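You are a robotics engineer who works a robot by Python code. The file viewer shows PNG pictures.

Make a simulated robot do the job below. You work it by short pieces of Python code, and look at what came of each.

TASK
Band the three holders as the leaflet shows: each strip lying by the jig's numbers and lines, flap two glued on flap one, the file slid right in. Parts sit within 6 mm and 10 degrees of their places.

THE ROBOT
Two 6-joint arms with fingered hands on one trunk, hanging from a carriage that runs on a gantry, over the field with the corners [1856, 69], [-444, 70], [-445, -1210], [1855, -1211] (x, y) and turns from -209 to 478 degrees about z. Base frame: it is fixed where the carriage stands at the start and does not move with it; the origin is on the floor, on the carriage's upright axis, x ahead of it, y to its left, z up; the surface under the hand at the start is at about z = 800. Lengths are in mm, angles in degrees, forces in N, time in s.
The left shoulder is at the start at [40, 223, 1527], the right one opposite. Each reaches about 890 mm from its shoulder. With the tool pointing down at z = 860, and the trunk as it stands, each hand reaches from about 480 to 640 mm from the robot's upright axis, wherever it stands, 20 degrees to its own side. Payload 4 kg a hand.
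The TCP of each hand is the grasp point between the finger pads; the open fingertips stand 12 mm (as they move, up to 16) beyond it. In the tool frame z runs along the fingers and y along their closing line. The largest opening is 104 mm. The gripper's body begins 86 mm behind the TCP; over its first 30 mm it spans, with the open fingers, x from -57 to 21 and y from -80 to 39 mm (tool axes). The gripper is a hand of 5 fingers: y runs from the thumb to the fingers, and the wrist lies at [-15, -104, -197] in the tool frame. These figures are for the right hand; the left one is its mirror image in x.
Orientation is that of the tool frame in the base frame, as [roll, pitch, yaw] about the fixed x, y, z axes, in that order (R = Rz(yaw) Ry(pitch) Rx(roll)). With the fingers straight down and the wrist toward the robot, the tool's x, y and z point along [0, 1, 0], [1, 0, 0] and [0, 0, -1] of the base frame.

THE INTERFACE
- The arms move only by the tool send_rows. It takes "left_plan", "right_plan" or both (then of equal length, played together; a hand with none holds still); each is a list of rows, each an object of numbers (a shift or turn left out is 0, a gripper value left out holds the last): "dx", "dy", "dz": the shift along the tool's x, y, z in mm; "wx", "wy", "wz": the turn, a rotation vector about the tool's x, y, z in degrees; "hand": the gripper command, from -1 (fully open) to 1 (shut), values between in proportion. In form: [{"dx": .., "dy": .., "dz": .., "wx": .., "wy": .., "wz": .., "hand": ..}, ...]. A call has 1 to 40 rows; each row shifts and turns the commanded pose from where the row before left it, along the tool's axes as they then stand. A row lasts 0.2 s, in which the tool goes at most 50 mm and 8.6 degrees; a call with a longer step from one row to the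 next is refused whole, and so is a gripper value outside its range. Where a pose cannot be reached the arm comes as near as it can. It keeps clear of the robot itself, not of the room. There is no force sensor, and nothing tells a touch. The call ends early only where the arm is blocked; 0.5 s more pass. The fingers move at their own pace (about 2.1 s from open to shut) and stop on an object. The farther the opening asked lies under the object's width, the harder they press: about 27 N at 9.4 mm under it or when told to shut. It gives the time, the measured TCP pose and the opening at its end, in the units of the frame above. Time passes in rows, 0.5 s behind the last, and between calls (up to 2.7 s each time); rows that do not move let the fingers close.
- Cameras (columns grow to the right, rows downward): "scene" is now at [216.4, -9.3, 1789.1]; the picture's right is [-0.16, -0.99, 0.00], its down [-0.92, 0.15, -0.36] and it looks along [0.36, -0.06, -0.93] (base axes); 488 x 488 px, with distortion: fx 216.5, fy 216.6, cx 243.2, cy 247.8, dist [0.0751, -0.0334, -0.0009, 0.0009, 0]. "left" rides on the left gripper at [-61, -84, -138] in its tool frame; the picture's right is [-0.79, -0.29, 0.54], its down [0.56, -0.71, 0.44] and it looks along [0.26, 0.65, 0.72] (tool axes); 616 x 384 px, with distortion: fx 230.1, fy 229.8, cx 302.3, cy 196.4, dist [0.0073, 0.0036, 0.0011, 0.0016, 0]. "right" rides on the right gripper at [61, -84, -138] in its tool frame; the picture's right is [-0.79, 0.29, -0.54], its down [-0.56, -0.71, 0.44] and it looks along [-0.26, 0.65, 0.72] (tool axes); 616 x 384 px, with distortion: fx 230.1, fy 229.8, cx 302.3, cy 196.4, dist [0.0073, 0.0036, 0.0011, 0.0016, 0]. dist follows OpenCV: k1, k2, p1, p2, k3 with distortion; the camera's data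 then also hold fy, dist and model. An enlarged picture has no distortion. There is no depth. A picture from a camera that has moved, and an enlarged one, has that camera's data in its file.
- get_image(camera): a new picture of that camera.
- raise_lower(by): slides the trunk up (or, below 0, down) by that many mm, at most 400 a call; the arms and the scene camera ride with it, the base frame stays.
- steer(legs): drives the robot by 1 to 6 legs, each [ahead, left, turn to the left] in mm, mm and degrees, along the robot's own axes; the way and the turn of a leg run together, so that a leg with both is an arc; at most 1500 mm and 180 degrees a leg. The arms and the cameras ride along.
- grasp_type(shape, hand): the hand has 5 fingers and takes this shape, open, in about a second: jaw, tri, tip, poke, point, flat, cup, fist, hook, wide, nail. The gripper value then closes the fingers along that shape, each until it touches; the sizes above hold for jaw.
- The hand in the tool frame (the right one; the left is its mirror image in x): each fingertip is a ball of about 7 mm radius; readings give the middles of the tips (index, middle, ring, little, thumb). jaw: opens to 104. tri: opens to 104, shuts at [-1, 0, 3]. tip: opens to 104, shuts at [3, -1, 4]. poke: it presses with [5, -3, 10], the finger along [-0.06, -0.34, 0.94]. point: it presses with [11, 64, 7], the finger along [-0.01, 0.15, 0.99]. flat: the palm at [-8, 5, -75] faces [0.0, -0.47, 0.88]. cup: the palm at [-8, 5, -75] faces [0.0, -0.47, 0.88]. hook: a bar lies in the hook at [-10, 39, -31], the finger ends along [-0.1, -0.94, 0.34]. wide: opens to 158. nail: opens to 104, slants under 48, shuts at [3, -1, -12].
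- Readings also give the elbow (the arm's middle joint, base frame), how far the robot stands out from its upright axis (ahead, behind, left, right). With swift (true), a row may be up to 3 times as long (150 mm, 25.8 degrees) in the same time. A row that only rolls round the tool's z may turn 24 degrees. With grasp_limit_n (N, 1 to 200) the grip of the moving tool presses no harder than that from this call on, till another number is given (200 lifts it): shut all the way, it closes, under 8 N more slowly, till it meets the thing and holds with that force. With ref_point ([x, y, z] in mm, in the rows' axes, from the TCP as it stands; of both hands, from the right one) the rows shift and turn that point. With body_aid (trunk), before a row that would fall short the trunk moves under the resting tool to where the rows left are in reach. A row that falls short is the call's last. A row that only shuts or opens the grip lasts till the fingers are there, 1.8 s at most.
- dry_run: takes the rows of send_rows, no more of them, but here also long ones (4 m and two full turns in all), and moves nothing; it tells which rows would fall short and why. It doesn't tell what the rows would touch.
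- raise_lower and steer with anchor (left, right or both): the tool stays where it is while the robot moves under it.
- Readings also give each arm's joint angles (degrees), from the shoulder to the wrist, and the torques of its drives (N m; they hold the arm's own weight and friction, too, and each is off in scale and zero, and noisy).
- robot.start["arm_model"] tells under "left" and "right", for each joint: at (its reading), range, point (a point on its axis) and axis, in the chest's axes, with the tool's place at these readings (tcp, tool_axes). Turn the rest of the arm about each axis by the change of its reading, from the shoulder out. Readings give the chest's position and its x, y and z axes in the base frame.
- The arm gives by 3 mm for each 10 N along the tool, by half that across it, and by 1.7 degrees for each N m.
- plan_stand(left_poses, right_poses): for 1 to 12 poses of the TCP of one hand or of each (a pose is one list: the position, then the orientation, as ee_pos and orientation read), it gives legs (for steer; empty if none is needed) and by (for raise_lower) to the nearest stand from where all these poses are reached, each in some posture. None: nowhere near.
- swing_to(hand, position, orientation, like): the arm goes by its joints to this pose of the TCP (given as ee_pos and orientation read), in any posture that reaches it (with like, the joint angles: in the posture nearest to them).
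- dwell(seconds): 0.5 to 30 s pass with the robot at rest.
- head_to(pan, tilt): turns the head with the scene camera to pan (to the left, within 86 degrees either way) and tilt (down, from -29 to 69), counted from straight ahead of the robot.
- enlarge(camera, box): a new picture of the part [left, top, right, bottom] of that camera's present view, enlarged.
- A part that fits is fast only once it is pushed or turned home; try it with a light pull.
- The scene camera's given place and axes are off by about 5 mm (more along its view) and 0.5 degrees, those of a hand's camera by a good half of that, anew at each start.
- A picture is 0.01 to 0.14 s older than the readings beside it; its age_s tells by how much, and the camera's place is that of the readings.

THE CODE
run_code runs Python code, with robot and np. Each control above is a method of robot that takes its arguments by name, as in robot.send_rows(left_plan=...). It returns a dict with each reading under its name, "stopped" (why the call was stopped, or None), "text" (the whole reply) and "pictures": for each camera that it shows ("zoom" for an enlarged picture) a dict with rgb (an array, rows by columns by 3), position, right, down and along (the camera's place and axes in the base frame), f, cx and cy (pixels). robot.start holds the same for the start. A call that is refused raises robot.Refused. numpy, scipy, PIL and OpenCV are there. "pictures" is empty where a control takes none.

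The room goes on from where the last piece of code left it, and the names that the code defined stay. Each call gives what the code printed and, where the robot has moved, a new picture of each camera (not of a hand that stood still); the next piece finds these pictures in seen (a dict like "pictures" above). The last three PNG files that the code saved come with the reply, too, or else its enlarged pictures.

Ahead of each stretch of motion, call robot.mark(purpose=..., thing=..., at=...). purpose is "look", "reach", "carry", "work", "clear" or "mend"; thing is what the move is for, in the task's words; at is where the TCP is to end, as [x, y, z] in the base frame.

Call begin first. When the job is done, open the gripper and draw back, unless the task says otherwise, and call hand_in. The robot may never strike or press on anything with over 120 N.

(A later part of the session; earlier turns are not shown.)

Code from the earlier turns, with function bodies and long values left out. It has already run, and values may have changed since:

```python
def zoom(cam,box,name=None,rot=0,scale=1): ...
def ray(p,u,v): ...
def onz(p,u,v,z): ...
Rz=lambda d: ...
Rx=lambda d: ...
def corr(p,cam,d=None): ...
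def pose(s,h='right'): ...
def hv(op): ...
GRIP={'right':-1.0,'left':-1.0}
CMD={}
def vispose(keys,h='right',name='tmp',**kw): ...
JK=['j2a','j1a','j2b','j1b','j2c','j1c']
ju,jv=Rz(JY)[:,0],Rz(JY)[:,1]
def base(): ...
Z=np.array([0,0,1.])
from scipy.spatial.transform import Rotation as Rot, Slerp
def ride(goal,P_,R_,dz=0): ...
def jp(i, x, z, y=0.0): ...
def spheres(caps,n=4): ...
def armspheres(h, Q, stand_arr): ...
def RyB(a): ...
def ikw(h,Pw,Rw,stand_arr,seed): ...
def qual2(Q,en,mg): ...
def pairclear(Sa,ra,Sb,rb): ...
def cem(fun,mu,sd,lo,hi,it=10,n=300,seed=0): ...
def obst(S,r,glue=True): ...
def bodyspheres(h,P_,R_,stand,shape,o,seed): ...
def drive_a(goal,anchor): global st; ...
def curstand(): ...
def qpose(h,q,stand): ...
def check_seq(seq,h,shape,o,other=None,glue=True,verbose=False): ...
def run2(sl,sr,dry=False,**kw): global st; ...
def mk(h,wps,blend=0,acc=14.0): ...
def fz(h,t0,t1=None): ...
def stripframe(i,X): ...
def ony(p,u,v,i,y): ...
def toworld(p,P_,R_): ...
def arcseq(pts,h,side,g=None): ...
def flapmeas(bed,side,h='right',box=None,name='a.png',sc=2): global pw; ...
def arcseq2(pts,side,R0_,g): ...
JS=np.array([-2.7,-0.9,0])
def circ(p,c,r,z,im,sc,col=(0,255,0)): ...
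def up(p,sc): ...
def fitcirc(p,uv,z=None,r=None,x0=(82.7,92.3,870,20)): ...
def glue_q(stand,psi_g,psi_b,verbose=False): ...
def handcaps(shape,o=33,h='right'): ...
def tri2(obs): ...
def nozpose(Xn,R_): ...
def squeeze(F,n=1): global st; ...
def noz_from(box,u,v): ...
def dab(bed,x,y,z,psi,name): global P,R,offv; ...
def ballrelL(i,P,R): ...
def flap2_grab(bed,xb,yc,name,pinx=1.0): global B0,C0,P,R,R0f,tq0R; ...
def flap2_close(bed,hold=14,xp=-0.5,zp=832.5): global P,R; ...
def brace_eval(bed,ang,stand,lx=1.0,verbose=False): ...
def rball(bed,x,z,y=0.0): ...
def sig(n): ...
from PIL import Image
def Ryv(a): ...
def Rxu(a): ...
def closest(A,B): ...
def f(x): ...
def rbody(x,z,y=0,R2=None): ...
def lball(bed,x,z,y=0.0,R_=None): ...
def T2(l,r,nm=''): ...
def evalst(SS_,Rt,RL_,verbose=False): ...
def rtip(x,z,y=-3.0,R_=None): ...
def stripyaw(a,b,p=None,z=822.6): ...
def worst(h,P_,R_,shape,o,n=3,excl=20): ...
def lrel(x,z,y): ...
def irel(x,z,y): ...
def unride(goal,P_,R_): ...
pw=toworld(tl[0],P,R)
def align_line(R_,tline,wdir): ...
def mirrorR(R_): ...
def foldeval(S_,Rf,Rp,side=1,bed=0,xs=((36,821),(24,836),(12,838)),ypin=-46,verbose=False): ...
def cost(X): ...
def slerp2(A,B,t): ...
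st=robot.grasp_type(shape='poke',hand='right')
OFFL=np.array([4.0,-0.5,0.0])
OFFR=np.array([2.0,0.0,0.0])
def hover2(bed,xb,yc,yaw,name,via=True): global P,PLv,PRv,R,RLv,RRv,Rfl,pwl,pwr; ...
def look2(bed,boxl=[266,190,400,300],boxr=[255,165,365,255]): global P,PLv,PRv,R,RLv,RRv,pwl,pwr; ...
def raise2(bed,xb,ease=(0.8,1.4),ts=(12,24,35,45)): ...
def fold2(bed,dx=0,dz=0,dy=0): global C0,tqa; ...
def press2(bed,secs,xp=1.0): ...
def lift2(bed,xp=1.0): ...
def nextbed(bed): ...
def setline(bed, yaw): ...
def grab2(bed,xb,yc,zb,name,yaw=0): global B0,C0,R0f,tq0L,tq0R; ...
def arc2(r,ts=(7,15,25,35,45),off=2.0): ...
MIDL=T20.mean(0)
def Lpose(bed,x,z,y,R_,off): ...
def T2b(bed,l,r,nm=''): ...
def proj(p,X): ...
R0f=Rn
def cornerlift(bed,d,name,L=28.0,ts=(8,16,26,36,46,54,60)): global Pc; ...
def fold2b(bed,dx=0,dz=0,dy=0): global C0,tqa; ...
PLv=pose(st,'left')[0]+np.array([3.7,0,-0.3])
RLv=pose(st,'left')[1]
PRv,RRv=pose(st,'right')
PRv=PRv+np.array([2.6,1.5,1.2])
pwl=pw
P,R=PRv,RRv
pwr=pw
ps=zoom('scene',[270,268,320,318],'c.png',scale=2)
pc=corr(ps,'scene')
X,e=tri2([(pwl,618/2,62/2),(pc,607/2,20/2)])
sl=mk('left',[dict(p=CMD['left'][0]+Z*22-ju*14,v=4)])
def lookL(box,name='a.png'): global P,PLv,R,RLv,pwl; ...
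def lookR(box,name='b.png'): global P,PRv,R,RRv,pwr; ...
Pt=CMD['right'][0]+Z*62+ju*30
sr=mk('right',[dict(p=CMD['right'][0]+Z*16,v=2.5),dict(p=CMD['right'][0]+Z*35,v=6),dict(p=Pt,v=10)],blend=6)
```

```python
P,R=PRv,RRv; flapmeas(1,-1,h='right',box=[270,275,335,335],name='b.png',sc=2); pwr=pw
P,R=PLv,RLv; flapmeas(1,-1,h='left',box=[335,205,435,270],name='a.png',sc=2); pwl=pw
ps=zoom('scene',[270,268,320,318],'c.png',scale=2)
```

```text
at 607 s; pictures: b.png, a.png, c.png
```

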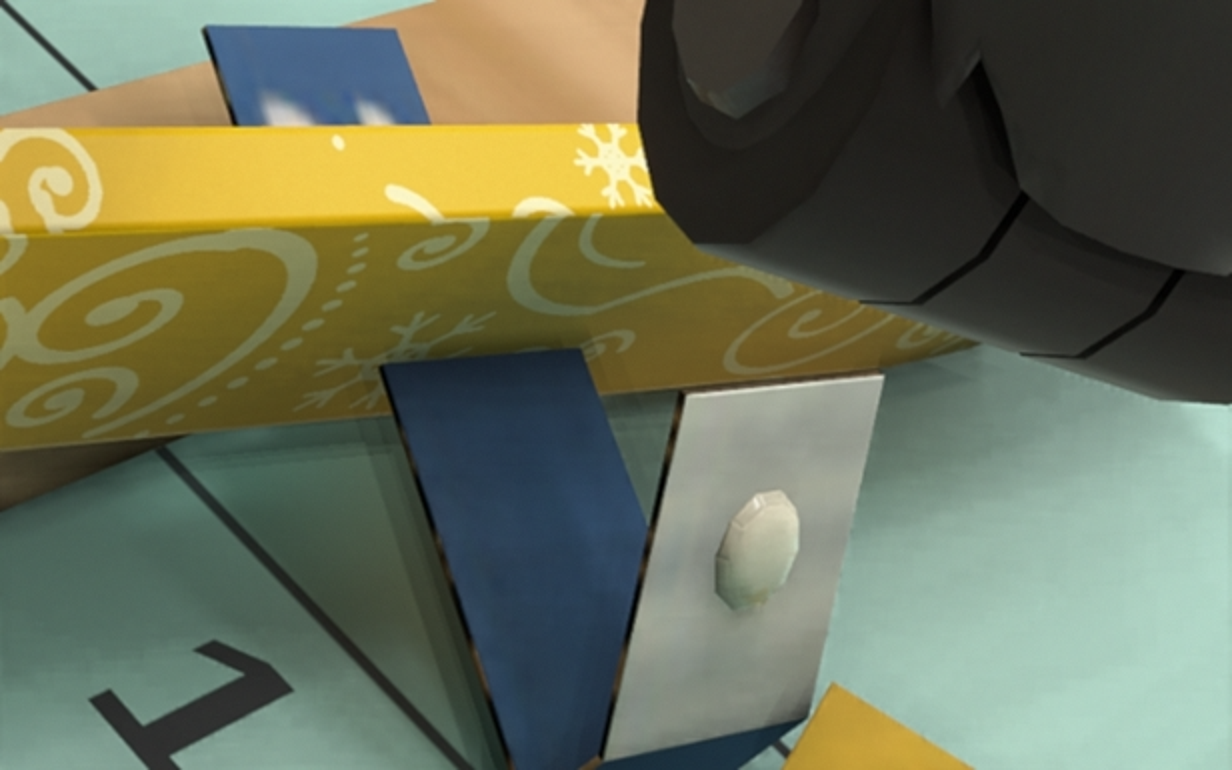

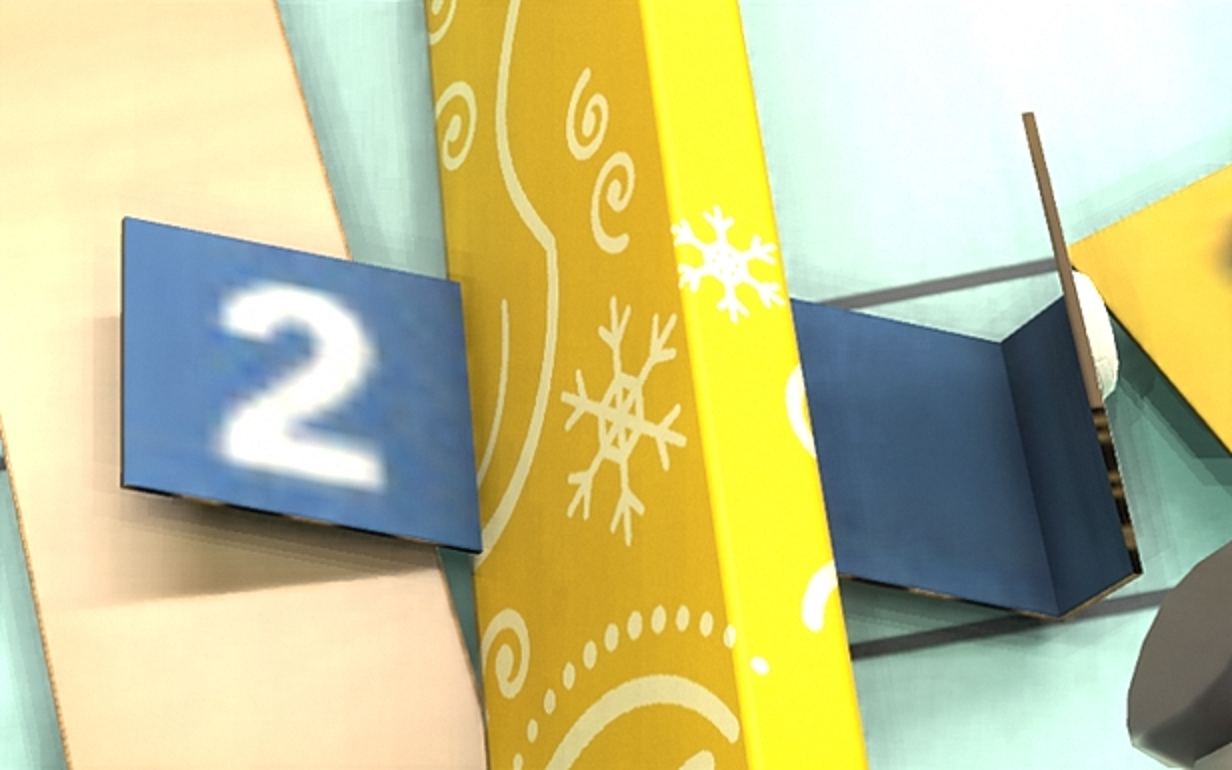

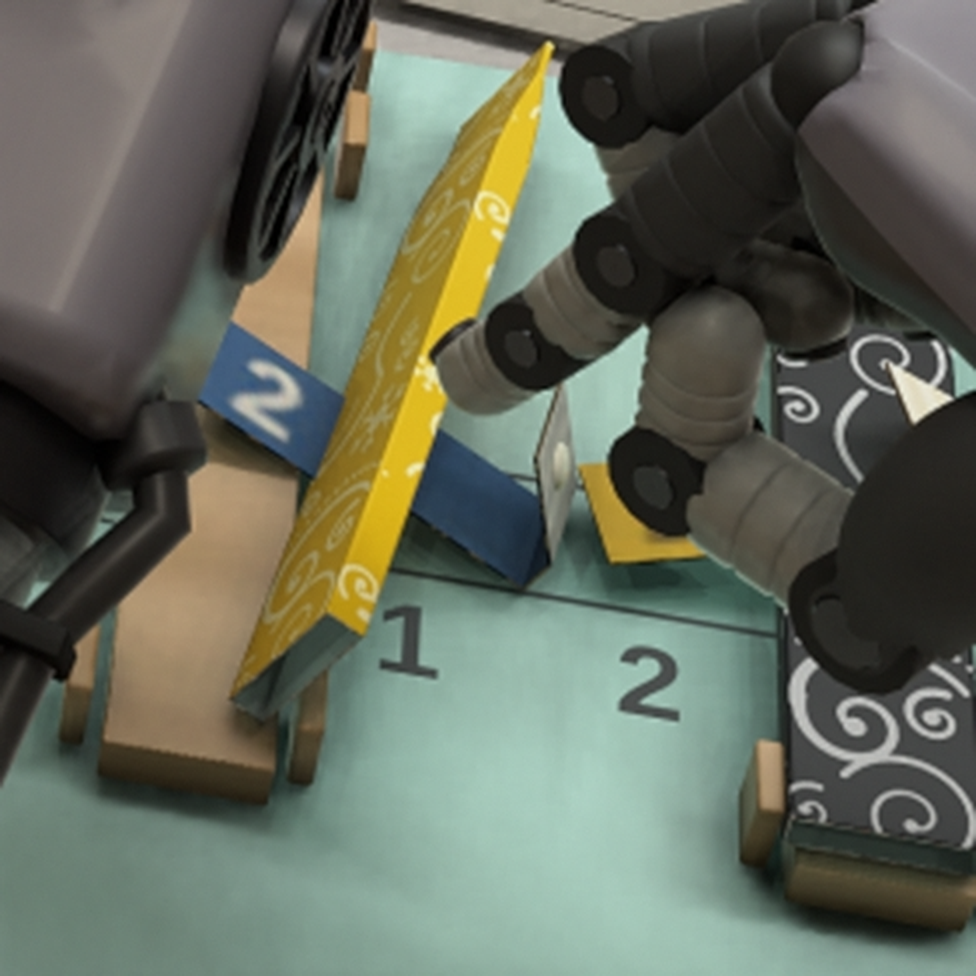

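```python
for nm,l,r in [('f2 end front',(122,485),(205,28)),('f2 end rear',(124,217),(397,30)),('f1 tip front',(1100,408),(684,393)),('f1 tip rear',(1030,114),(882,374)),('B front',(1139,573),(603,758))]: T2b(1,l,r,nm)
P,R=PLv,RLv; flapmeas(1,-1,h='left',box=[320,140,460,350],name='a.png',sc=2); pwl=pw
P,R=PRv,RRv; flapmeas(1,-1,h='right',box=[215,255,365,365],name='b.png',sc=2); pwr=pw
```

```text
f2 end front [ -6.7   0.6 832.7] [0.22, 0.22]
f2 end rear [ -2.3  21.  831.2] [0.25, 0.25]
f1 tip front [ 50.3 -10.5 844.4] [0.16, 0.16]
f1 tip rear [ 54.6   9.9 842.7] [0.19, 0.19]
B front [ 56.5 -13.6 821.5] [0.2, 0.2]
at 608 s; pictures: a.png, b.png
```

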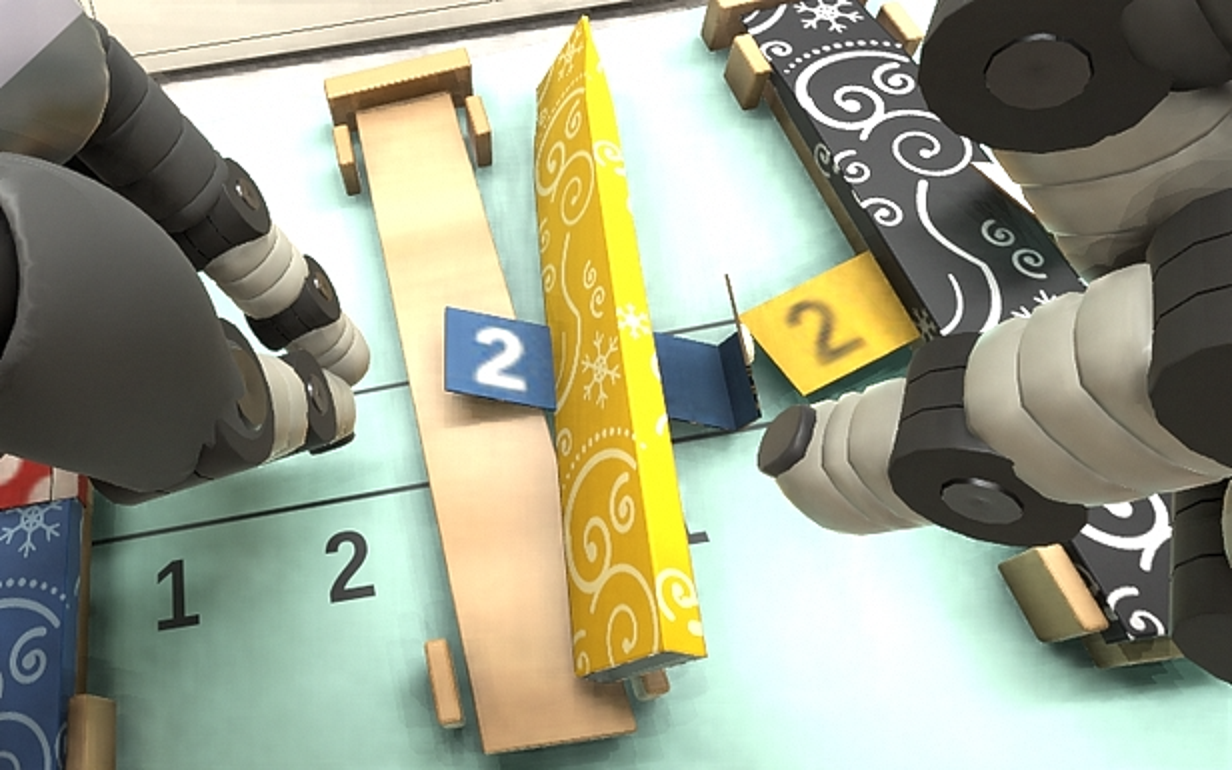

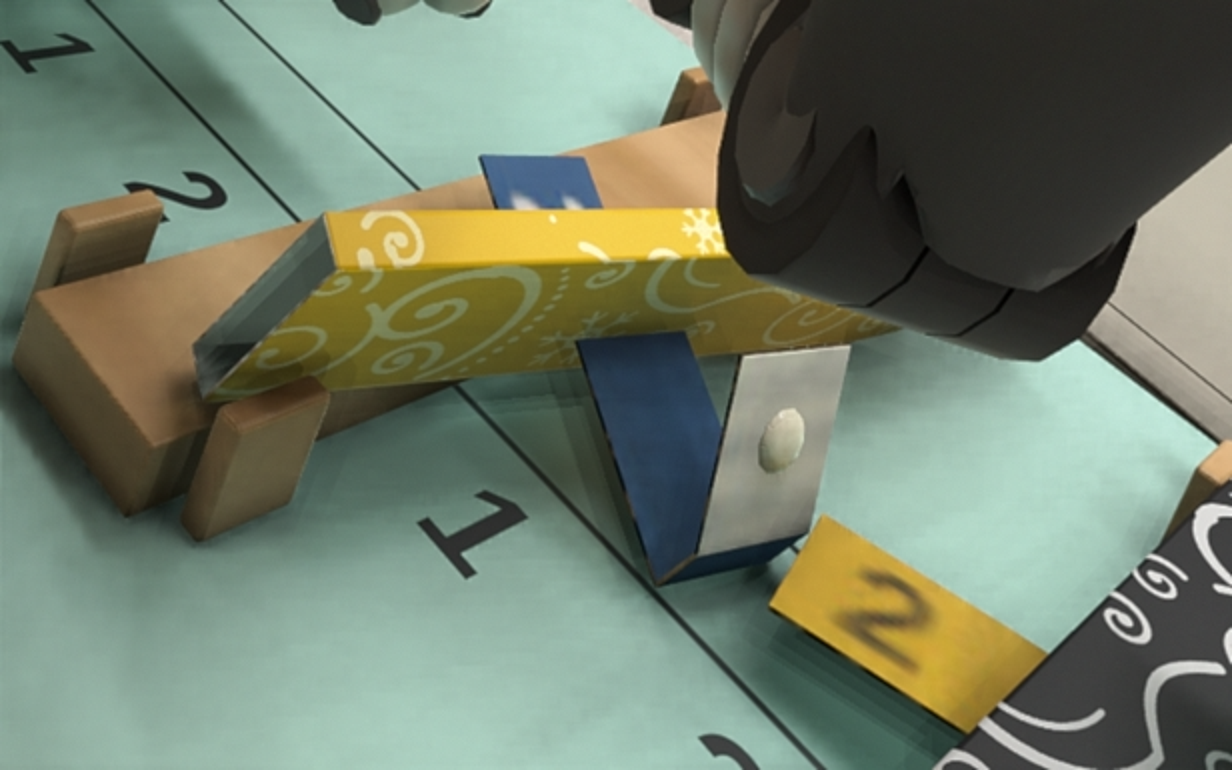

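```python
M={}
for nm,l,r in [('TL',(577,677),(193,347)),('TR',(662,652),(328,213)),('BR',(707,657),(337,272)),('BL',(592,684),(201,397)),('A front',(736,430),(659,585)),('B front',(761,415),(697,555))]: M[nm]=T2b(1,l,r,nm)
def planeof(p,a,b):
    o,d1=ray(p,a[0]/2,a[1]/2); o,d2=ray(p,b[0]/2,b[1]/2); n=np.cross(d1,d2); return np.array(o),n/np.linalg.norm(n)
o1,n1=planeof(pwl,(662,652),(590,135)); o2,n2=planeof(pwr,(328,213),(718,210)); ax=np.cross(n1,n2); ax/=np.linalg.norm(ax); ax*=np.sign(ax@jv)
print('axis',ax@ju,ax@jv,ax[2])
w=(M['TR']+M['BR']-M['TL']-M['BL'])/2; print('width',w,np.linalg.norm(w),np.degrees(np.arctan2(w[2],np.hypot(w[0],w[1]))))
Mc=sum(M[k] for k in ('TL','TR','BR','BL'))/4; print(Mc)
# A' front: on the right ray, 31 from A
o,d=ray(pwr,577/2,341/2); d=np.array(d)/np.linalg.norm(d); A_=jp(1,M['A front'][0],M['A front'][2],M['A front'][1])
b=d@(np.array(o)-A_); c=np.sum((np.array(o)-A_)**2)-31**2
print([stripframe(1,o+d*(-b+s*np.sqrt(b*b-c))).round(1) for s in (-1,1)])
print(base(),curstand(),st['left_joint angles'],st['right_joint angles'])
```

```text
TL [  5.4 -55.7 825.8] [0.17, 0.17]
TR [ 17.2 -55.6 852.7] [0.74, 0.74]
BR [ 23.7 -57.4 850. ] [0.19, 0.19]
BL [  8.7 -56.2 821.7] [1.05, 1.05]
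A front [ 53.2 -13.1 813.9] [0.26, 0.26]
B front [ 56.6 -13.3 821.4] [0.01, 0.01]
axis 0.20252933327730493 0.9757958507948661 -0.0824883430175056
width [13.43 -0.58 27.55] 30.658413221277616 63.99527413056513
[ 13.75 -56.23 837.53]
[array([ 33.5, -20.1, 836.8]), array([ 25.7,  -6.9, 826.8])]
[ 392.7 -688.8   87.8] [ 393.4 -694.1   87.8 1111.3] [52.6, -15.7, 0.0, 62.1, -10.4, -77.7, 35.0] [45.5, -9.3, 0.0, 73.5, 56.7, -67.1, -36.8]
at 608 s; pictures: none, as the robot has not moved
```

```python
FJ=np.stack([ju,jv,Z],1)
def W1(s,bed=1): return jp(bed,s[0],s[2],s[1])     # strip frame -> vis world
a0=np.array([0.2025,0.9758,-0.0825]); w0=np.array([13.43,-0.58,27.55]); w0-=a0*(a0@w0); w0/=np.linalg.norm(w0); n0=np.cross(w0,a0)
H0R=FJ@np.stack([w0,a0,n0],1); H0P=W1(Mc)
print(n0)
def RB(axis,ang): return Rot.from_rotvec(np.radians(ang)[:,None]*np.array(axis,float)[None]).as_matrix()
def Hrot(yaw,pitch,roll):   # batch: holder frame (w,a,n)
    return FJ@RB([0,0,1],yaw)@RB([1,0,0],pitch)@RB([0,-1,0],roll)
G_=np.array([[0,0,-1.],[-1,0,0],[0,1,0]])  # columns tool x,y,z in holder frame: y=n, z=-w
print(np.linalg.det(G_))
SR_,rR_=spheres(handcaps('tri',8,'right'),3); SRo,rRo=spheres(handcaps('tri',24,'right'),3); SL_,rL_=spheres(handcaps('tip',28,'left'),3)
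def bodyB(h,Pn,Rn,S_,Ssp,rsp,seed):
    Q,en,mg=ikw(h,Pn,Rn,S_,seed); A,ra=armspheres(h,Q,S_)
    return np.concatenate([Pn[:,None]+np.einsum('nij,mj->nmi',Rn,Ssp),A],1),np.r_[rsp,ra],Q,qual2(Q,en,mg)
seedR1=[45,0,0,73,60,-67,-100]; seedL1=st['left_joint angles']
SG=122.
def ev(X,verbose=False):
    n=len(X); S_=X[:,:4]; beta,gam,yaw,pit,roll,hx,hy,hz=X[:,4:].T
    Gh=RB([0,0,1],beta)@G_; gp=np.array([4.,SG,0]); tp=np.array([-1,0,3.])
    out=[]
    def rp(HP,HR): Rn=HR@Gh; return HP+HR@gp-Rn@tp+JS,Rn
    P1,R1=rp(np.tile(H0P,(n,1)),np.tile(H0R,(n,1,1))); B1=bodyB('right',P1,R1,S_,SRo,rRo,seedR1); far=np.linalg.norm(SRo,axis=1)>30; far=np.r_[far,np.ones(B1[0].shape[1]-len(far),bool)]
    out+=[B1[3],obst(B1[0][:,far],B1[1][far]).min(1)*2]
    HR=Hrot(yaw,pit,roll); HP=np.stack([W1(v) for v in np.c_[hx,hy,hz]])
    P2,R2=rp(HP,HR); B2=bodyB('right',P2,R2,S_,SR_,rR_,seedR1); out+=[B2[3],obst(B2[0][:,far],B2[1][far]).min(1)*2]
    fp=HP+HR@np.array([-14.,61.5,12.5]); RL=FJ@RB([0,0,1],yaw)@RB([1,0,0],pit)@RB([0,1,0],gam)@FJ.T@R0f
    for k,d in enumerate((0,-80)):
        PL_=fp+HR[:,:,1]*d-RL@MIDL+JS; B3=bodyB('left',PL_,RL,S_,SL_,rL_,seedL1); out+=[B3[3]]
        if k==0: out+=[pairclear(B2[0],B2[1],B3[0],B3[1])*2]; Bk=B3
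    if verbose: print(np.round(out,0).T,B1[2].round(),B2[2].round(),Bk[2].round(),B3[2].round())
    return np.min(out,0)-0.01*np.abs(S_[:,2]-88)-0.02*np.abs(yaw)-0.02*np.abs(pit)-0.02*np.abs(gam)
lo=[250,-760,70,1090,-35,-20,-25,-10,50,-30,-100,862]; hi=[600,-560,140,1250,35,20,40,15,90,40,-40,900]
for seed in (0,1):
    b=cem(ev,[440,-660,108,1115,0,0,0,0,64,10,-60,875],[50,30,12,30,20,10,12,6,10,15,15,10],lo,hi,it=14,n=260,seed=seed); print(b[0].round(1),b[1].round()); ev(b[1][None],True)
```

```text
[-0.88  0.22  0.43]
1.0
9.5 [ 463. -644.   94. 1090.  -35.   -8.   -8.    0.   57.  -30.  -43.  862.]
[[13. 10. 11. 50. 23. 12. 10.]] [[ 51. -14.   0.  61.  38. -62. -76.]] [[ 55. -16.   0.  55.  48. -55. -84.]] [[ 54. -10.   0.  68.  10. -85.  23.]] [[ 41. -12.   0.  92.   8. -98.  23.]]
9.4 [ 552. -650.  102. 1096.  -35.  -12.   -3.   -0.   62.    4.  -56.  869.]
[[12. 10. 10. 76. 16. 12. 12.]] [[ 51. -15.   0.  58.  33. -54. -72.]] [[ 56. -14.   0.  54.  43. -57. -81.]] [[ 57. -11.   0.  60.  15. -81.  23.]] [[ 44. -12.   0.  87.  13. -95.  25.]]
at 608 s; pictures: none, as the robot has not moved
```

```python
TR7=np.array([[7.5,10.0,3.3],[0,-12.8,3.1]]); ln=(TR7[0]-TR7[1]); ln/=np.linalg.norm(ln)
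MIDR7=TR7[0]-ln*(7.1+3.6)
skew=np.degrees(np.arctan2(ln[0],ln[1])); G7=G_@Rz(skew); print(G7@ln,MIDR7)
SR_,rR_=spheres(handcaps('tip',8,'right'),3); SRo,rRo=spheres(handcaps('tip',24,'right'),3)
gp=np.array([6.,120.,0])
def rp(HP,HR,Gh): Rn=HR@Gh; return HP+HR@gp-Rn@MIDR7+JS,Rn
def ev(X,verbose=False):
    n=len(X); S_=X[:,:4]; beta,gam,yaw,pit,roll,hx,hy,hz=X[:,4:].T
    Gh=RB([0,0,1],beta)@G7; out=[]
    P1,R1=rp(np.tile(H0P,(n,1)),np.tile(H0R,(n,1,1)),Gh); B1=bodyB('right',P1,R1,S_,SRo,rRo,seedR1); far=np.linalg.norm(SRo,axis=1)>32; far=np.r_[far,np.ones(B1[0].shape[1]-len(far),bool)]
    out+=[B1[3],obst(B1[0][:,far],B1[1][far]).min(1)*2]
    HR=Hrot(yaw,pit,roll); HP=np.stack([W1(v) for v in np.c_[hx,hy,hz]])
    P2,R2=rp(HP,HR,Gh); B2=bodyB('right',P2,R2,S_,SR_,rR_,seedR1); out+=[B2[3],obst(B2[0][:,far],B2[1][far]).min(1)*2]
    fp=HP+HR@np.array([-14.,61.5,12.5]); RL=FJ@RB([0,0,1],yaw)@RB([1,0,0],pit)@RB([0,1,0],gam)@FJ.T@R0f
    for k,d in enumerate((0,-80)):
        PL_=fp+HR[:,:,1]*d-RL@MIDL+JS; B3=bodyB('left',PL_,RL,S_,SL_,rL_,seedL1); out+=[B3[3]]
        if k==0: out+=[pairclear(B2[0],B2[1],B3[0],B3[1])*2]; Bk=B3
    HR=Hrot(0*yaw,0*yaw,0*yaw+50); HP=W1([-14.5,-65,822.5])+HR@np.array([15,0,3.6])
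    P4,R4=rp(HP,HR,Gh); B4=bodyB('right',P4,R4,S_,SR_,rR_,seedR1); out+=[B4[3],obst(B4[0][:,far],B4[1][far]).min(1)*2+6]
    RL=FJ@RB([0,1,0],gam)@FJ.T@R0f; B5=bodyB('left',W1([-30,0,824])-RL@MIDL+JS,RL,S_,SL_,rL_,seedL1); out+=[B5[3],pairclear(B4[0],B4[1],B5[0],B5[1])*2]
    if verbose: print(np.round(out,0).T,B1[2].round(),B2[2].round(),Bk[2].round(),B3[2].round(),B4[2].round(),B5[2].round())
    return np.min(out,0)-0.01*np.abs(S_[:,2]-88)-0.03*np.abs(yaw)-0.03*np.abs(pit)-0.02*np.abs(gam)-0.004*np.hypot(S_[:,0]-393,S_[:,1]+694)-0.02*np.abs(S_[:,3]-1111)
lo=[250,-760,70,1090,-45,-20,-25,-10,50,-30,-100,862]; hi=[600,-560,140,1250,35,20,40,15,90,40,-40,900]
for seed in (0,1):
    b=cem(ev,[460,-660,98,1105,-25,0,0,0,60,0,-55,870],[50,25,10,15,12,10,10,6,8,15,12,8],lo,hi,it=16,n=260,seed=seed); print(b[0].round(1),b[1].round()); ev(b[1][None],True)
```

```text
[-0.01 -0.    1.  ] [ 4.16 -0.16  3.21]
10.2 [ 528. -591.  100. 1112.  -12.  -18.   -0.    4.   53.  -26.  -48.  872.]
[[12. 11. 12. 56. 21. 41. 12. 14. 11. 15. 46.]] [[ 47. -14.   0.  67.  35. -69. -44.]] [[ 54. -13.   0.  56.  54. -64. -60.]] [[ 42.  -7.   0.  86.  20. -87.  28.]] [[ 31.  -9.   0. 107.  19. -96.  30.]] [[ 49. -11.   0.  58.  60. -64. -61.]] [[ 38.  -9.   0.  85.  17. -85.  28.]]
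10.2 [ 515. -596.  100. 1111.  -12.  -19.   -3.    2.   51.  -20.  -43.  868.]
[[14. 11. 12. 41. 21. 42. 11. 12. 12. 14. 46.]] [[ 48. -13.   0.  66.  36. -69. -44.]] [[ 54. -11.   0.  56.  57. -63. -59.]] [[ 44.  -8.   0.  82.  21. -87.  28.]] [[ 33.  -9.   0. 103.  20. -97.  29.]] [[ 50. -10.   0.  56.  62. -65. -62.]] [[ 38. -10.   0.  85.  17. -85.  29.]]
at 608 s; pictures: none, as the robot has not moved
```

```python
def ev2(X,verbose=False): 
    X=X.copy(); X[:,5]=0; return ev(X,verbose)
for seed in (0,1):
    b=cem(ev2,[490,-620,100,1111,-20,0,0,0,55,-10,-55,870],[50,25,8,10,12,1,8,4,6,15,12,8],lo,hi,it=16,n=260,seed=seed); print(b[0].round(1),b[1].round()); ev2(b[1][None],True)
x=np.array([[500,-615,100,1111,-20,0,0,0,55,0,-55,868.]]); print(ev2(x,True))
```

```text
9.7 [ 600. -597.  106. 1096.  -12.   -1.   -7.    5.   51.  -23.  -41.  862.]
[[12. 11. 14. 49. 20. 34. 12. 11. 11. 11. 37.]] [[ 49. -14.   0.  65.  30. -64. -39.]] [[ 51. -14.   0.  61.  46. -54. -53.]] [[ 53. -11.   0.  69.  10. -84.  10.]] [[ 41. -12.   0.  93.  10. -96.  10.]] [[ 52. -11.   0.  55.  57. -59. -58.]] [[ 48. -14.   0.  73.   2. -85.  16.]]
9.8 [ 599. -596.  106. 1097.  -12.   -5.   -5.    5.   51.  -28.  -43.  864.]
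[[12. 11. 14. 52. 20. 34. 12. 12. 11. 11. 37.]] [[ 49. -14.   0.  65.  30. -64. -39.]] [[ 53. -14.   0.  58.  49. -55. -55.]] [[ 52. -11.   0.  72.   9. -85.  12.]] [[ 40. -12.   0.  95.   8. -96.  11.]] [[ 51. -11.   0.  56.  57. -59. -58.]] [[ 47. -14.   0.  73.   2. -86.  16.]]
[[ 14.  12.  18.  72.  -2.  27. -59.  17.   8.  -2.  37.]] [[ 45. -12.   0.  69.  34. -64. -48.]] [[ 51.  -9.   0.  62.  54. -63. -61.]] [[ 48. -21.   0.  74.  -8. -86.  24.]] [[ 36. -23.   0.  95. -15. -96.  17.]] [[ 47.  -9.   0.  61.  61. -60. -66.]] [[ 44. -20.   0.  75.  -7. -83.  22.]]
[-59.55]
at 608 s; pictures: none, as the robot has not moved
```

```python
for S_ in [(599,-597,106,1111),(590,-590,105,1111),(600,-585,106,1111),(570,-595,103,1111)]:
    x=np.array([[*S_,-12,0,-4,4,52,-15,-45,864.]]); print(S_,ev2(x,True))
    print([bodyspheres(h,*CMD[h],S_,sh,2,st[h+'_joint angles'])[2:] for h,sh in (('left','tip'),('right','poke'))])
print(st['stands out'],st['left_elbow'],st['right_elbow'])
```

```text
[[12. 11. 13. 50. 15. 33.  6.  9. 11. 11. 37.]] [[ 49. -14.   0.  63.  31. -63. -40.]] [[ 53. -13.   0.  57.  51. -56. -57.]] [[ 51. -13.   0.  71.   6. -84.  13.]] [[ 39. -14.   0.  94.   5. -95.  11.]] [[ 52. -11.   0.  53.  59. -58. -61.]] [[ 46. -14.   0.  72.   2. -84.  16.]]
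(599, -597, 106, 1111) [4.29]
[(array([ 48.68, -14.32,   0.  ,  73.43,   1.88, -87.23,  16.87]), np.float64(11.569854664737719)), (array([ 26.38, -23.  ,   0.  , 102.21,  26.32, -64.78, -24.7 ]), np.float64(-53.054621416370715))]
[[10. 11. 15. 50. 14. 33.  4. 12. 11.  9. 37.]] [[ 47. -15.   0.  66.  30. -64. -40.]] [[ 51. -13.   0.  60.  50. -57. -56.]] [[ 49. -13.   0.  75.   5. -85.  14.]] [[ 37. -15.   0.  97.   4. -96.  12.]] [[ 50. -12.   0.  56.  57. -59. -60.]] [[ 44. -14.   0.  76.   1. -85.  17.]]
(590, -590, 105, 1111) [2.64]
[(array([ 46.7 , -14.52,   0.  ,  77.3 ,   1.  , -89.  ,  17.31]), np.float64(9.967440587103233)), (array([ 25.36, -23.  ,   0.  , 103.82,  26.45, -66.33, -25.48]), np.float64(-54.776961834745855))]
[[ 9. 11. 14. 50. 14. 33.  5. 14. 11. 10. 37.]] [[ 46. -15.   0.  67.  29. -64. -39.]] [[ 50. -14.   0.  62.  48. -57. -55.]] [[ 49. -13.   0.  75.   6. -86.  13.]] [[ 37. -14.   0.  97.   5. -97.  11.]] [[ 49. -12.   0.  58.  56. -59. -58.]] [[ 45. -14.   0.  76.   2. -85.  16.]]
(600, -585, 106, 1111) [3.46]
[(array([ 46.82, -14.39,   0.  ,  77.21,   1.71, -89.21,  16.5 ]), np.float64(10.314074359585746)), (array([ 24.74, -23.  ,   0.  , 104.53,  24.96, -66.02, -25.41]), np.float64(-56.51949217146866))]
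[[11. 11. 14. 50. 13. 33.  2. 10. 11.  8. 37.]] [[ 48. -15.   0.  64.  32. -65. -42.]] [[ 52. -13.   0.  58.  52. -58. -58.]] [[ 48. -13.   0.  77.   4. -86.  15.]] [[ 36. -15.   0.  98.   2. -96.  13.]] [[ 51. -11.   0.  54.  59. -60. -62.]] [[ 43. -14.   0.  77.  -0. -86.  18.]]
(570, -595, 103, 1111) [0.54]
[(array([ 45.78, -14.88,   0.  ,  78.82,  -0.56, -89.28,  18.76]), np.float64(8.716015364855974)), (array([ 25.98, -23.  ,   0.  , 103.28,  28.93, -67.42, -25.9 ]), np.float64(-52.533061217291596))]
[771.0, 94.0, 291.0, 287.0] [275.5, -368.1, 938.1] [571.5, -396.6, 897.3]
at 608 s; pictures: none, as the robot has not moved
```

```python
goal=np.array([600,-593,106.3]); SN=np.r_[goal,1111]
b0=base()
for f in (0.33,0.66,1):
    g=b0+(goal-b0)*f; Pr,Rr=ride(g,*CMD['right']); S_=np.r_[g,1111]
    A=bodyspheres('left',*CMD['left'],S_,'tip',2,st['left_joint angles']); B=bodyspheres('right',Pr,Rr,S_,'poke',0,st['right_joint angles']); B2=bodyspheres('right',Pr,Rr,S_,'tip',104,st['right_joint angles'])
    print(Pr.round(),round(A[3]),closest(A,B)[0],closest(A,B2),obst(B[0][None],B[1]).min().round(),obst(B2[0][None],B2[1]).min().round())
robot.mark(purpose='mend',thing='yellow holder',at=[float(v) for v in Pr.round()])
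drive_a(goal,'left'); print(curstand(),st['left_ee_pos'])
```

```text
[393.  37. 905.] 8 48.1 (np.float64(36.1), array([ 40.,  15., 940.]), np.float64(24.0), array([108.,  18., 943.]), np.float64(7.5)) 64.0 30.0
[388.  57. 905.] 8 50.6 (np.float64(30.7), array([ 54.,  31., 930.]), np.float64(12.0), array([102.,  35., 943.]), np.float64(7.5)) 64.0 30.0
[385.  70. 905.] 11 48.5 (np.float64(27.7), array([ 54.,  31., 930.]), np.float64(12.0), array([ 97.,  44., 943.]), np.float64(7.5)) 57.0 30.0
base [ 610.8 -601.4  105.6] None [400.3, 71.2, 905.7] [45.5, -9.3, 0.0, 73.5, 56.7, -67.1, -36.8]
[ 610.7 -598.8  105.6 1113.2] [341.9, 43.3, 855.4]
at 614 s; pictures: scene, right, left
```

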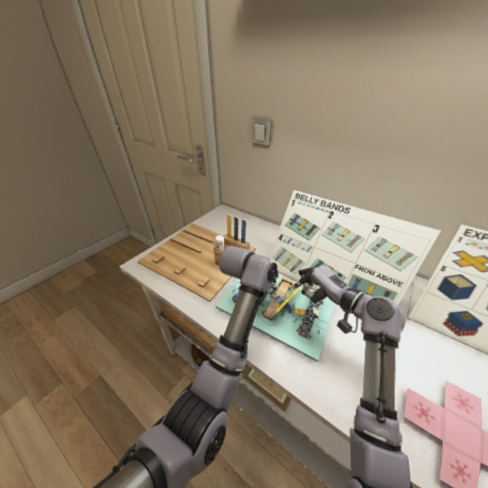

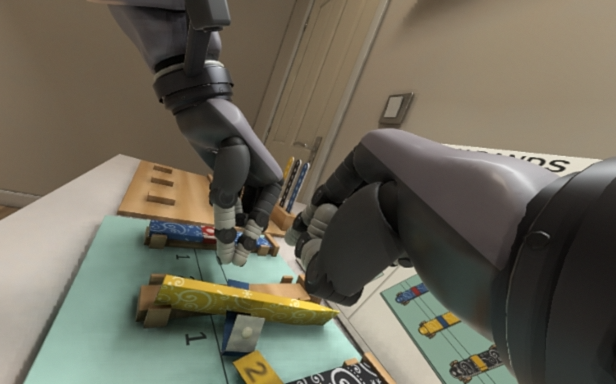

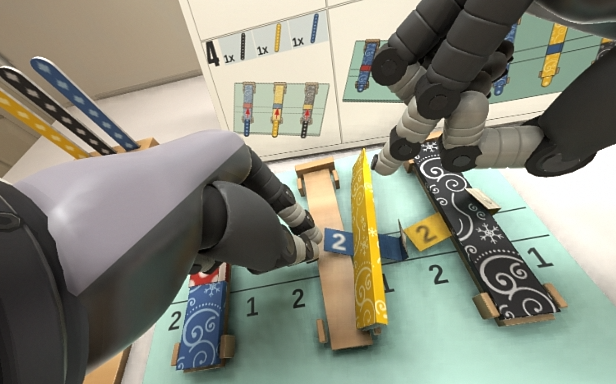

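```python
x=np.array([[*curstand(),-12,0,-6,5,52,-22,-43,864.]]); print(ev2(x,True))
Gh=Rz(-12)@G7
Pg,Rg=rp(H0P,H0R,Gh); Pg=Pg-JS-OFFR
HRs=Hrot(np.array([-6.]),np.array([5.]),np.array([52.]))[0]; HPs=W1([-22,-43,864])
RLs=FJ@Rz(-6)@Rx(5)@FJ.T@R0f
Lh=HPs+HRs@np.array([-14,61.5,12.5+38])-RLs@MIDL-OFFL
Ppre=Pg+H0R[:,0]*30
robot.mark(purpose='mend',thing='yellow holder',at=[float(v) for v in Pg.round()])
st=robot.grasp_type(shape='tip',hand='right'); GRIP['right']=-1
sr=mk('right',[dict(p=Ppre+H0R[:,0]*22,R=slerp2(CMD['right'][1],Rg,0.9),v=14,w=7),dict(p=Ppre,R=Rg,v=8,w=4)],blend=8); sr=[(p,R_,hv(27)) for p,R_,g in sr]
sl=mk('left',[dict(p=Lh,R=RLs,v=10)]); sl=[(p,R_,hv(31)) for p,R_,g in sl]
o1=check_seq(sl,'left','tip',31); o2=check_seq(sr,'right','tip',50); n=max(len(sl),len(sr))
cl=min(closest(bodyspheres('left',*sl[min(i,len(sl)-1)][:2],curstand(),'tip',31,st['left_joint angles']),bodyspheres('right',*sr[min(i,len(sr)-1)][:2],curstand(),'tip',max(27,104-10*i),st['right_joint angles']))[0] for i in range(n))
print(len(sl),len(sr),cl); print(o2[:,-3].round())
if cl>8 and o2[:,-3].min()>2 and o1[:,-3].min()>2 and o2[:,-2].min()>5:
    run2(sl,sr,grasp_limit_n=30)
    lookL([330,130,470,330]); lookR([230,170,400,320]); print(st['right_fingertips'])
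```

```text
[[11. 11. 11. 53. 22. 33. 14.  4. 11. 15. 37.]] [[ 50. -15.   0.  59.  30. -61. -41.]] [[ 54. -15.   0.  55.  48. -52. -57.]] [[ 52. -10.   0.  70.  10. -83.  10.]] [[ 39. -10.   0.  93.  10. -94.  10.]] [[ 54. -12.   0.  48.  59. -56. -63.]] [[ 47. -12.   0.  71.   4. -83.  16.]]
[2.27]
min qual 14 obst 18 other 999
min qual 13 obst 9 other 999
7 7 33.9
[19. 18. 17. 16. 15. 14. 13.]
left [287.6, 62.0, 891.7] meas-cmd [0.4 1.  0.7] open 31.3 tq [22.54, -0.81, -0.14, 7.58, -0.42, 0.71, -0.06]
right [411.7, 115.0, 862.3] meas-cmd [ 1.1  1.6 -0.5] open 27.4 tq [18.48, -4.59, 0.3, 6.24, -0.09, 0.64, 0.23]
vis [291.08  62.42 890.11] [ 179.88   21.09 -169.13] n 4 rms 0.03 read [286.3   63.12 890.26] vis-cmd [ 3.85  1.4  -0.88]
vis [413.24 114.53 862.52] [ 153.66   -1.99 -118.01] n 4 rms 0.04 read [412.47 114.11 861.69] vis-cmd [ 2.64  1.1  -0.26]
[[6.5, 19.8, 3.8], [-9.4, -4.1, -47.7], [-25.3, -6.7, -55.3], [-41.6, -10.1, -61.7], [-0.3, -22.0, 3.6]]
at 617 s; pictures: scene, right, left, a.png, b.png
```

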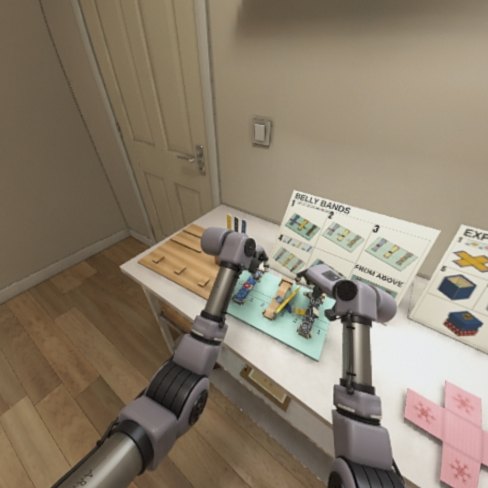

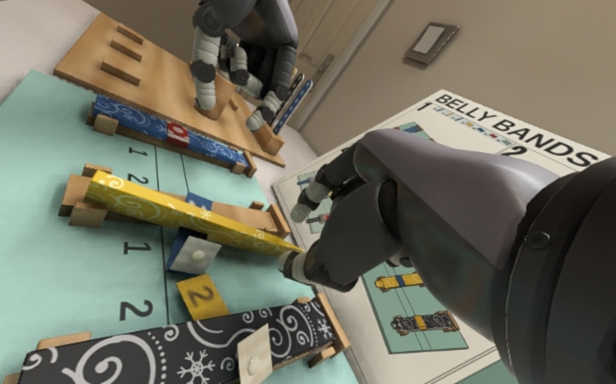

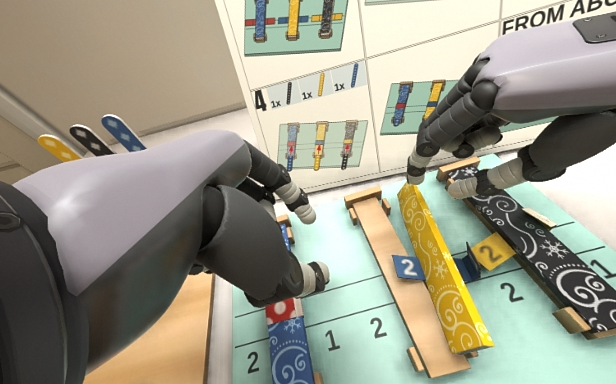

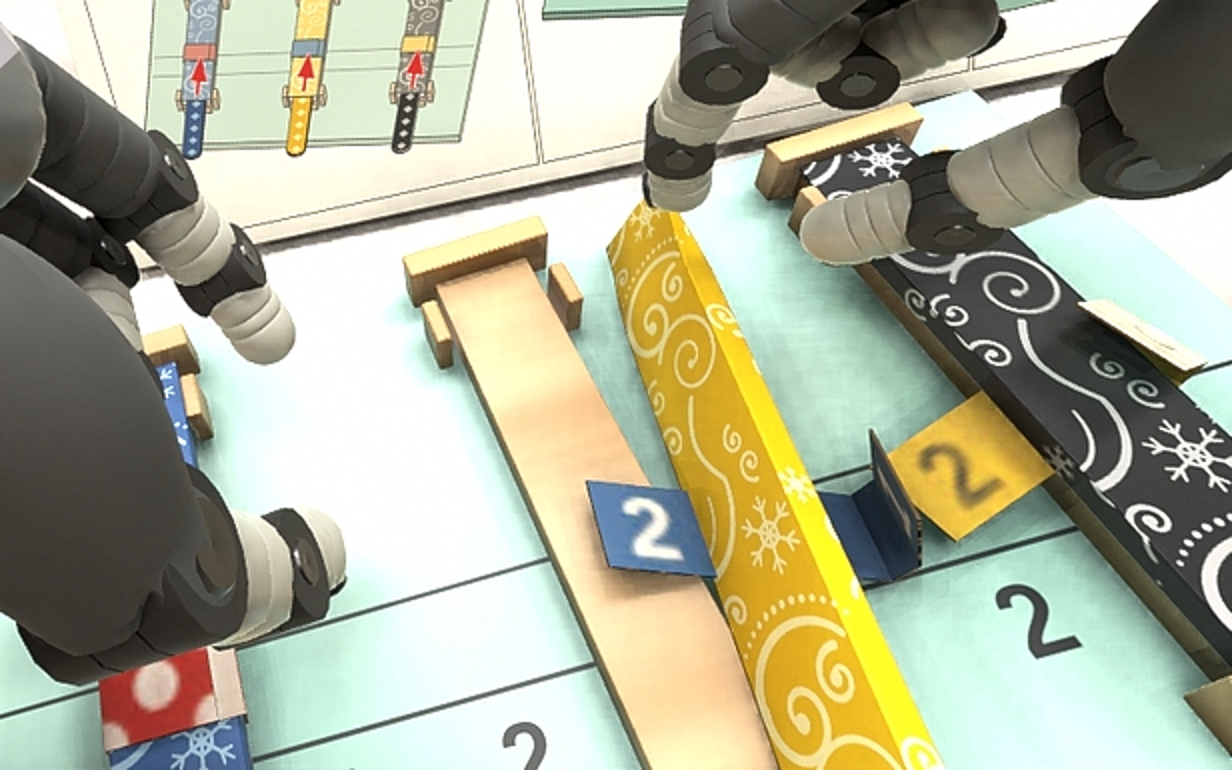

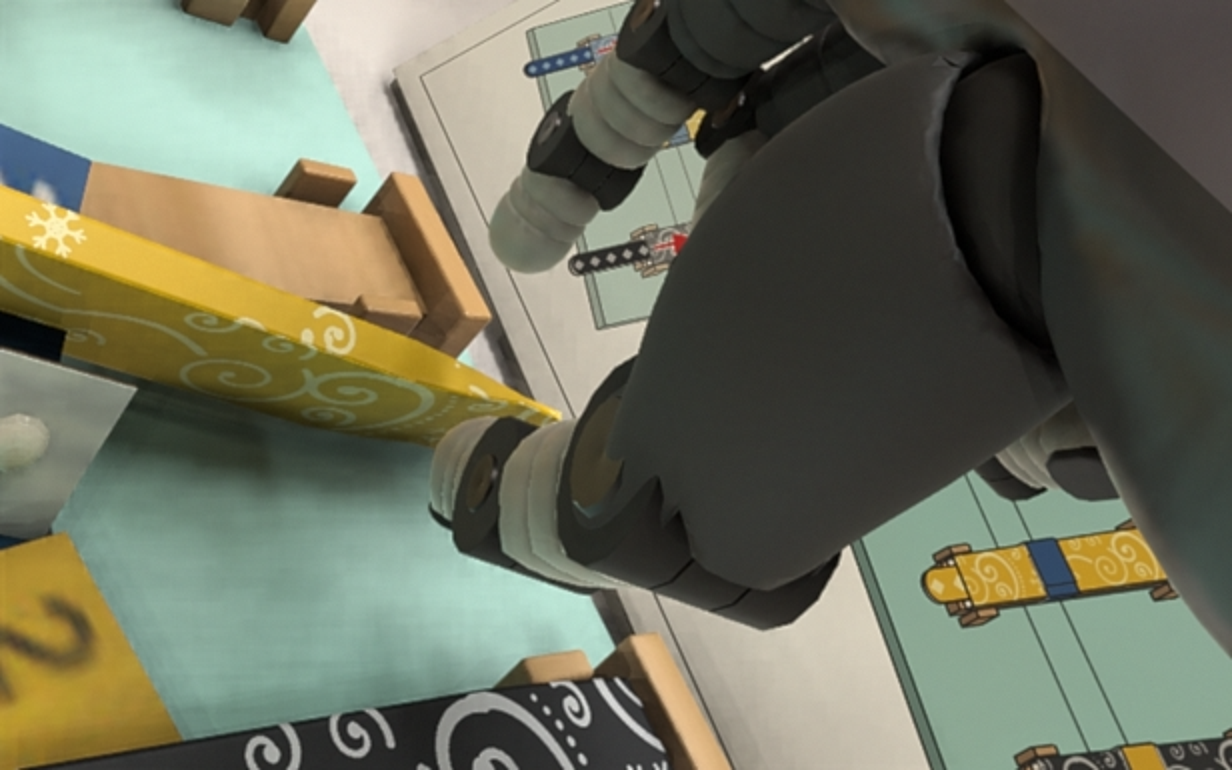

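```python
from PIL import ImageDraw
def overlay(p,pts,name,lines=()):
    im=Image.fromarray(np.array(p['rgb'])); im=im.resize((im.width*2,im.height*2),Image.BICUBIC); d=ImageDraw.Draw(im)
    for a,b in lines:
        uv=proj(p,[a,b])*2; d.line([tuple(uv[0]),tuple(uv[1])],fill=(255,0,0),width=1)
    for nm,X in pts:
        u,v=proj(p,X)[0]*2; d.ellipse([u-3,v-3,u+3,v+3],outline=(255,0,255)); d.text((u+5,v-5),nm,fill=(255,0,255))
    im.save(name)
Hp=lambda w,s,n,HP=H0P,HR=H0R: HP+HR@np.array([w,s,n])
L_=[(Hp(w,0,n),Hp(w,157,n)) for w in (-15,15) for n in (-3.6,3.6)]
pts=[(str(s),Hp(15,s,3.6)) for s in range(90,160,10)]
overlay(pwl,pts,'a.png',L_); overlay(pwr,pts,'b.png',L_)
for k in (0,4): print(H0R.T@(PRv+RRv@np.array(st['right_fingertips'][k])-H0P))
```

```text
[ 36.36 125.29  19.16]
[ 35.13 118.67 -22.65]
at 617 s; pictures: a.png, b.png
```

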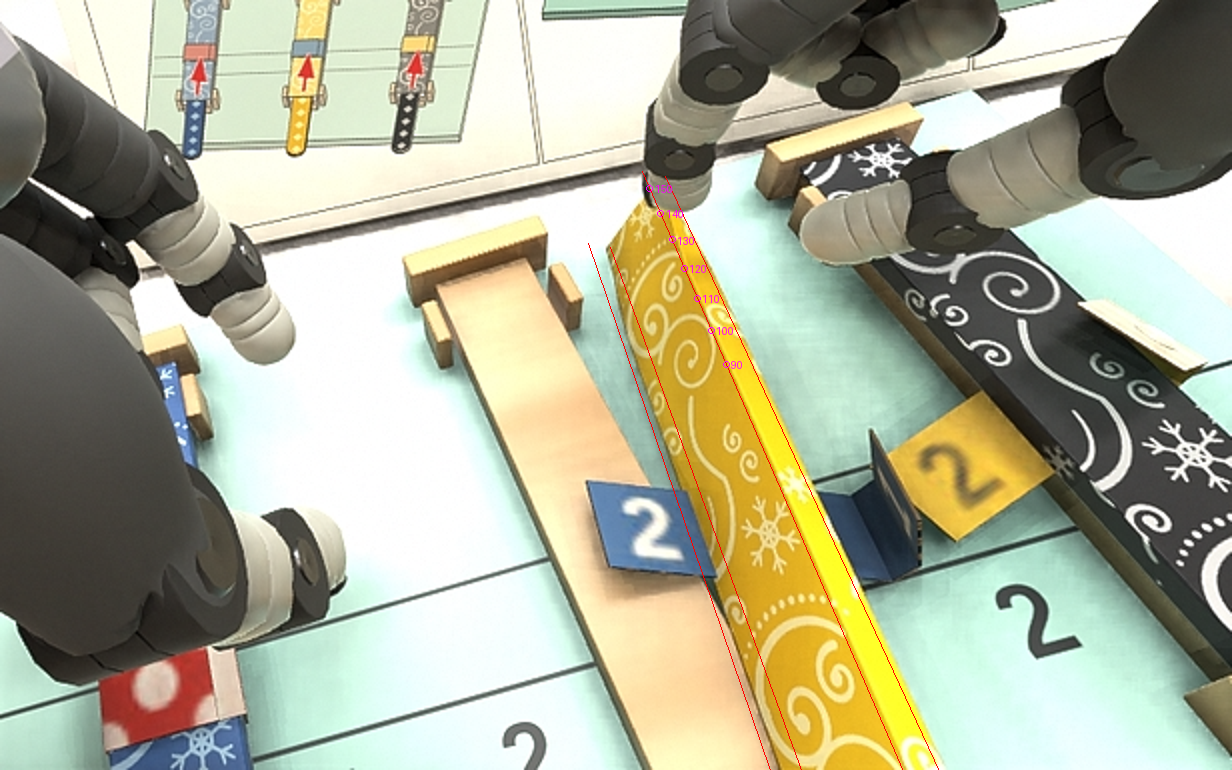

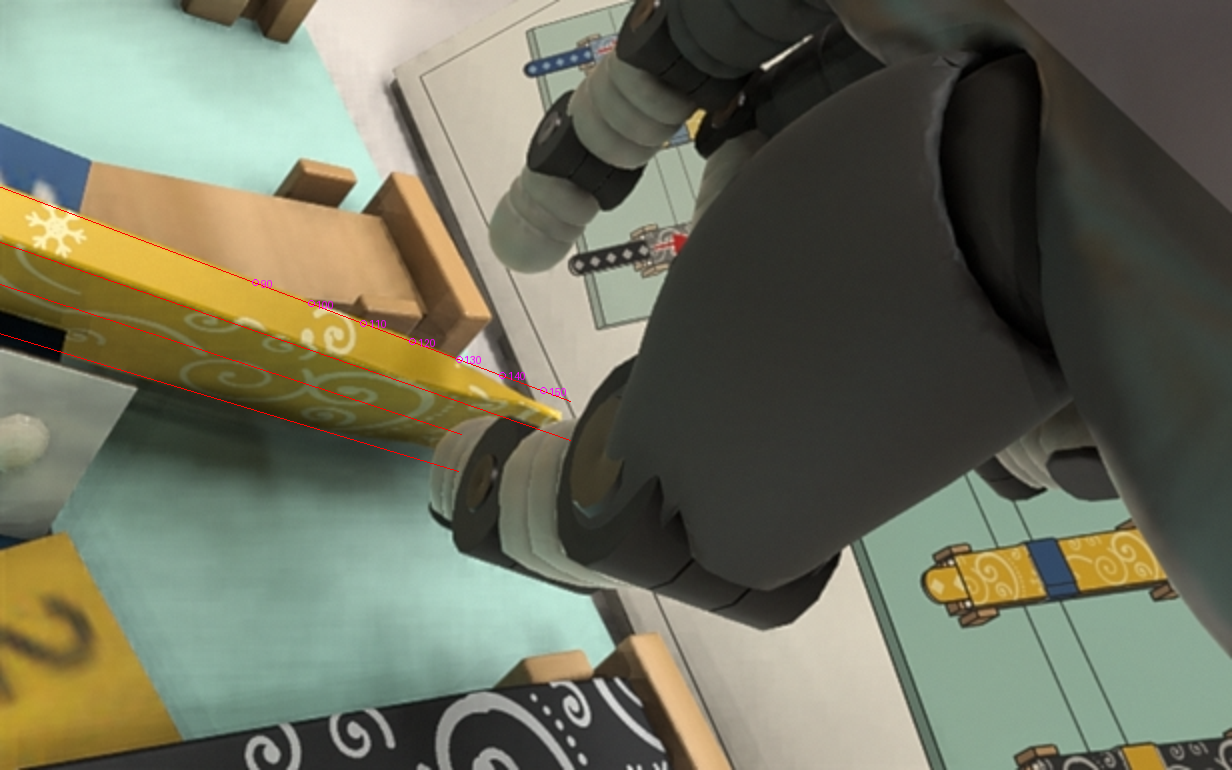

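```python
Pg2=CMD['right'][0]+H0R@np.array([-29.8,-5,1.0])
robot.mark(purpose='mend',thing='yellow holder',at=[float(v) for v in Pg2.round()])
sr=mk('right',[dict(p=Pg2,v=7)]); sr=[(p,R_,hv(24)) for p,R_,g in sr]
run2([],sr+[(Pg2,Rg,hv(0))]*7,grasp_limit_n=4.5)
print(st['right_fingertips'])
Pm,Rm=pose(st,'right'); 
gp=np.array([6.,116.5,0])
if 3<st['right_opening']<10:
    HinP=Rg.T@(H0P-OFFR-Pg2); HinR=Rg.T@H0R     # holder in the commanded tool frame
    Rs=HRs@HinR.T; Ps=HPs-OFFR-Rs@HinP
    robot.mark(purpose='mend',thing='yellow holder',at=[float(v) for v in Ps.round()])
    sr=mk('right',[dict(p=Pg2+Z*16,v=4),dict(p=(Pg2+Ps)/2+Z*14,R=slerp2(Rg,Rs,0.5),v=7,w=2.5),dict(p=Ps,R=Rs,v=7,w=2.5)],blend=8)
    check_seq(sr,'right','tip',8,other=bodyspheres('left',*CMD['left'],curstand(),'tip',31,st['left_joint angles'])[:2])
    run2([],sr)
lookL([290,130,460,350]); lookR([100,130,360,320])
```

```text
left [287.2, 61.9, 891.8] meas-cmd [-0.   0.9  0.8] open 31.3 tq [22.18, -1.12, -0.2, 7.45, -0.42, 0.72, -0.1]
right [398.1, 108.3, 836.2] meas-cmd [ 2.   0.5 -0.7] open 2.6 tq [18.89, -4.56, 0.19, 6.01, -0.08, 0.58, 0.17]
[[5.7, 6.6, 4.3], [-9.3, -4.6, -56.7], [-27.4, -6.3, -62.6], [-41.6, -8.7, -68.3], [-0.1, -10.2, 3.0]]
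vis [290.83  62.35 890.09] [ 179.86   21.16 -169.11] n 4 rms 0.03 read [285.92  62.94 890.3 ] vis-cmd [ 3.61  1.33 -0.9 ]
vis [399.17 108.52 836.04] [ 153.66   -2.08 -118.03] n 3 rms 0.03 read [396.91 107.44 835.44] vis-cmd [ 3.08  0.7  -0.81]
at 622 s; pictures: scene, right, a.png, b.png
```

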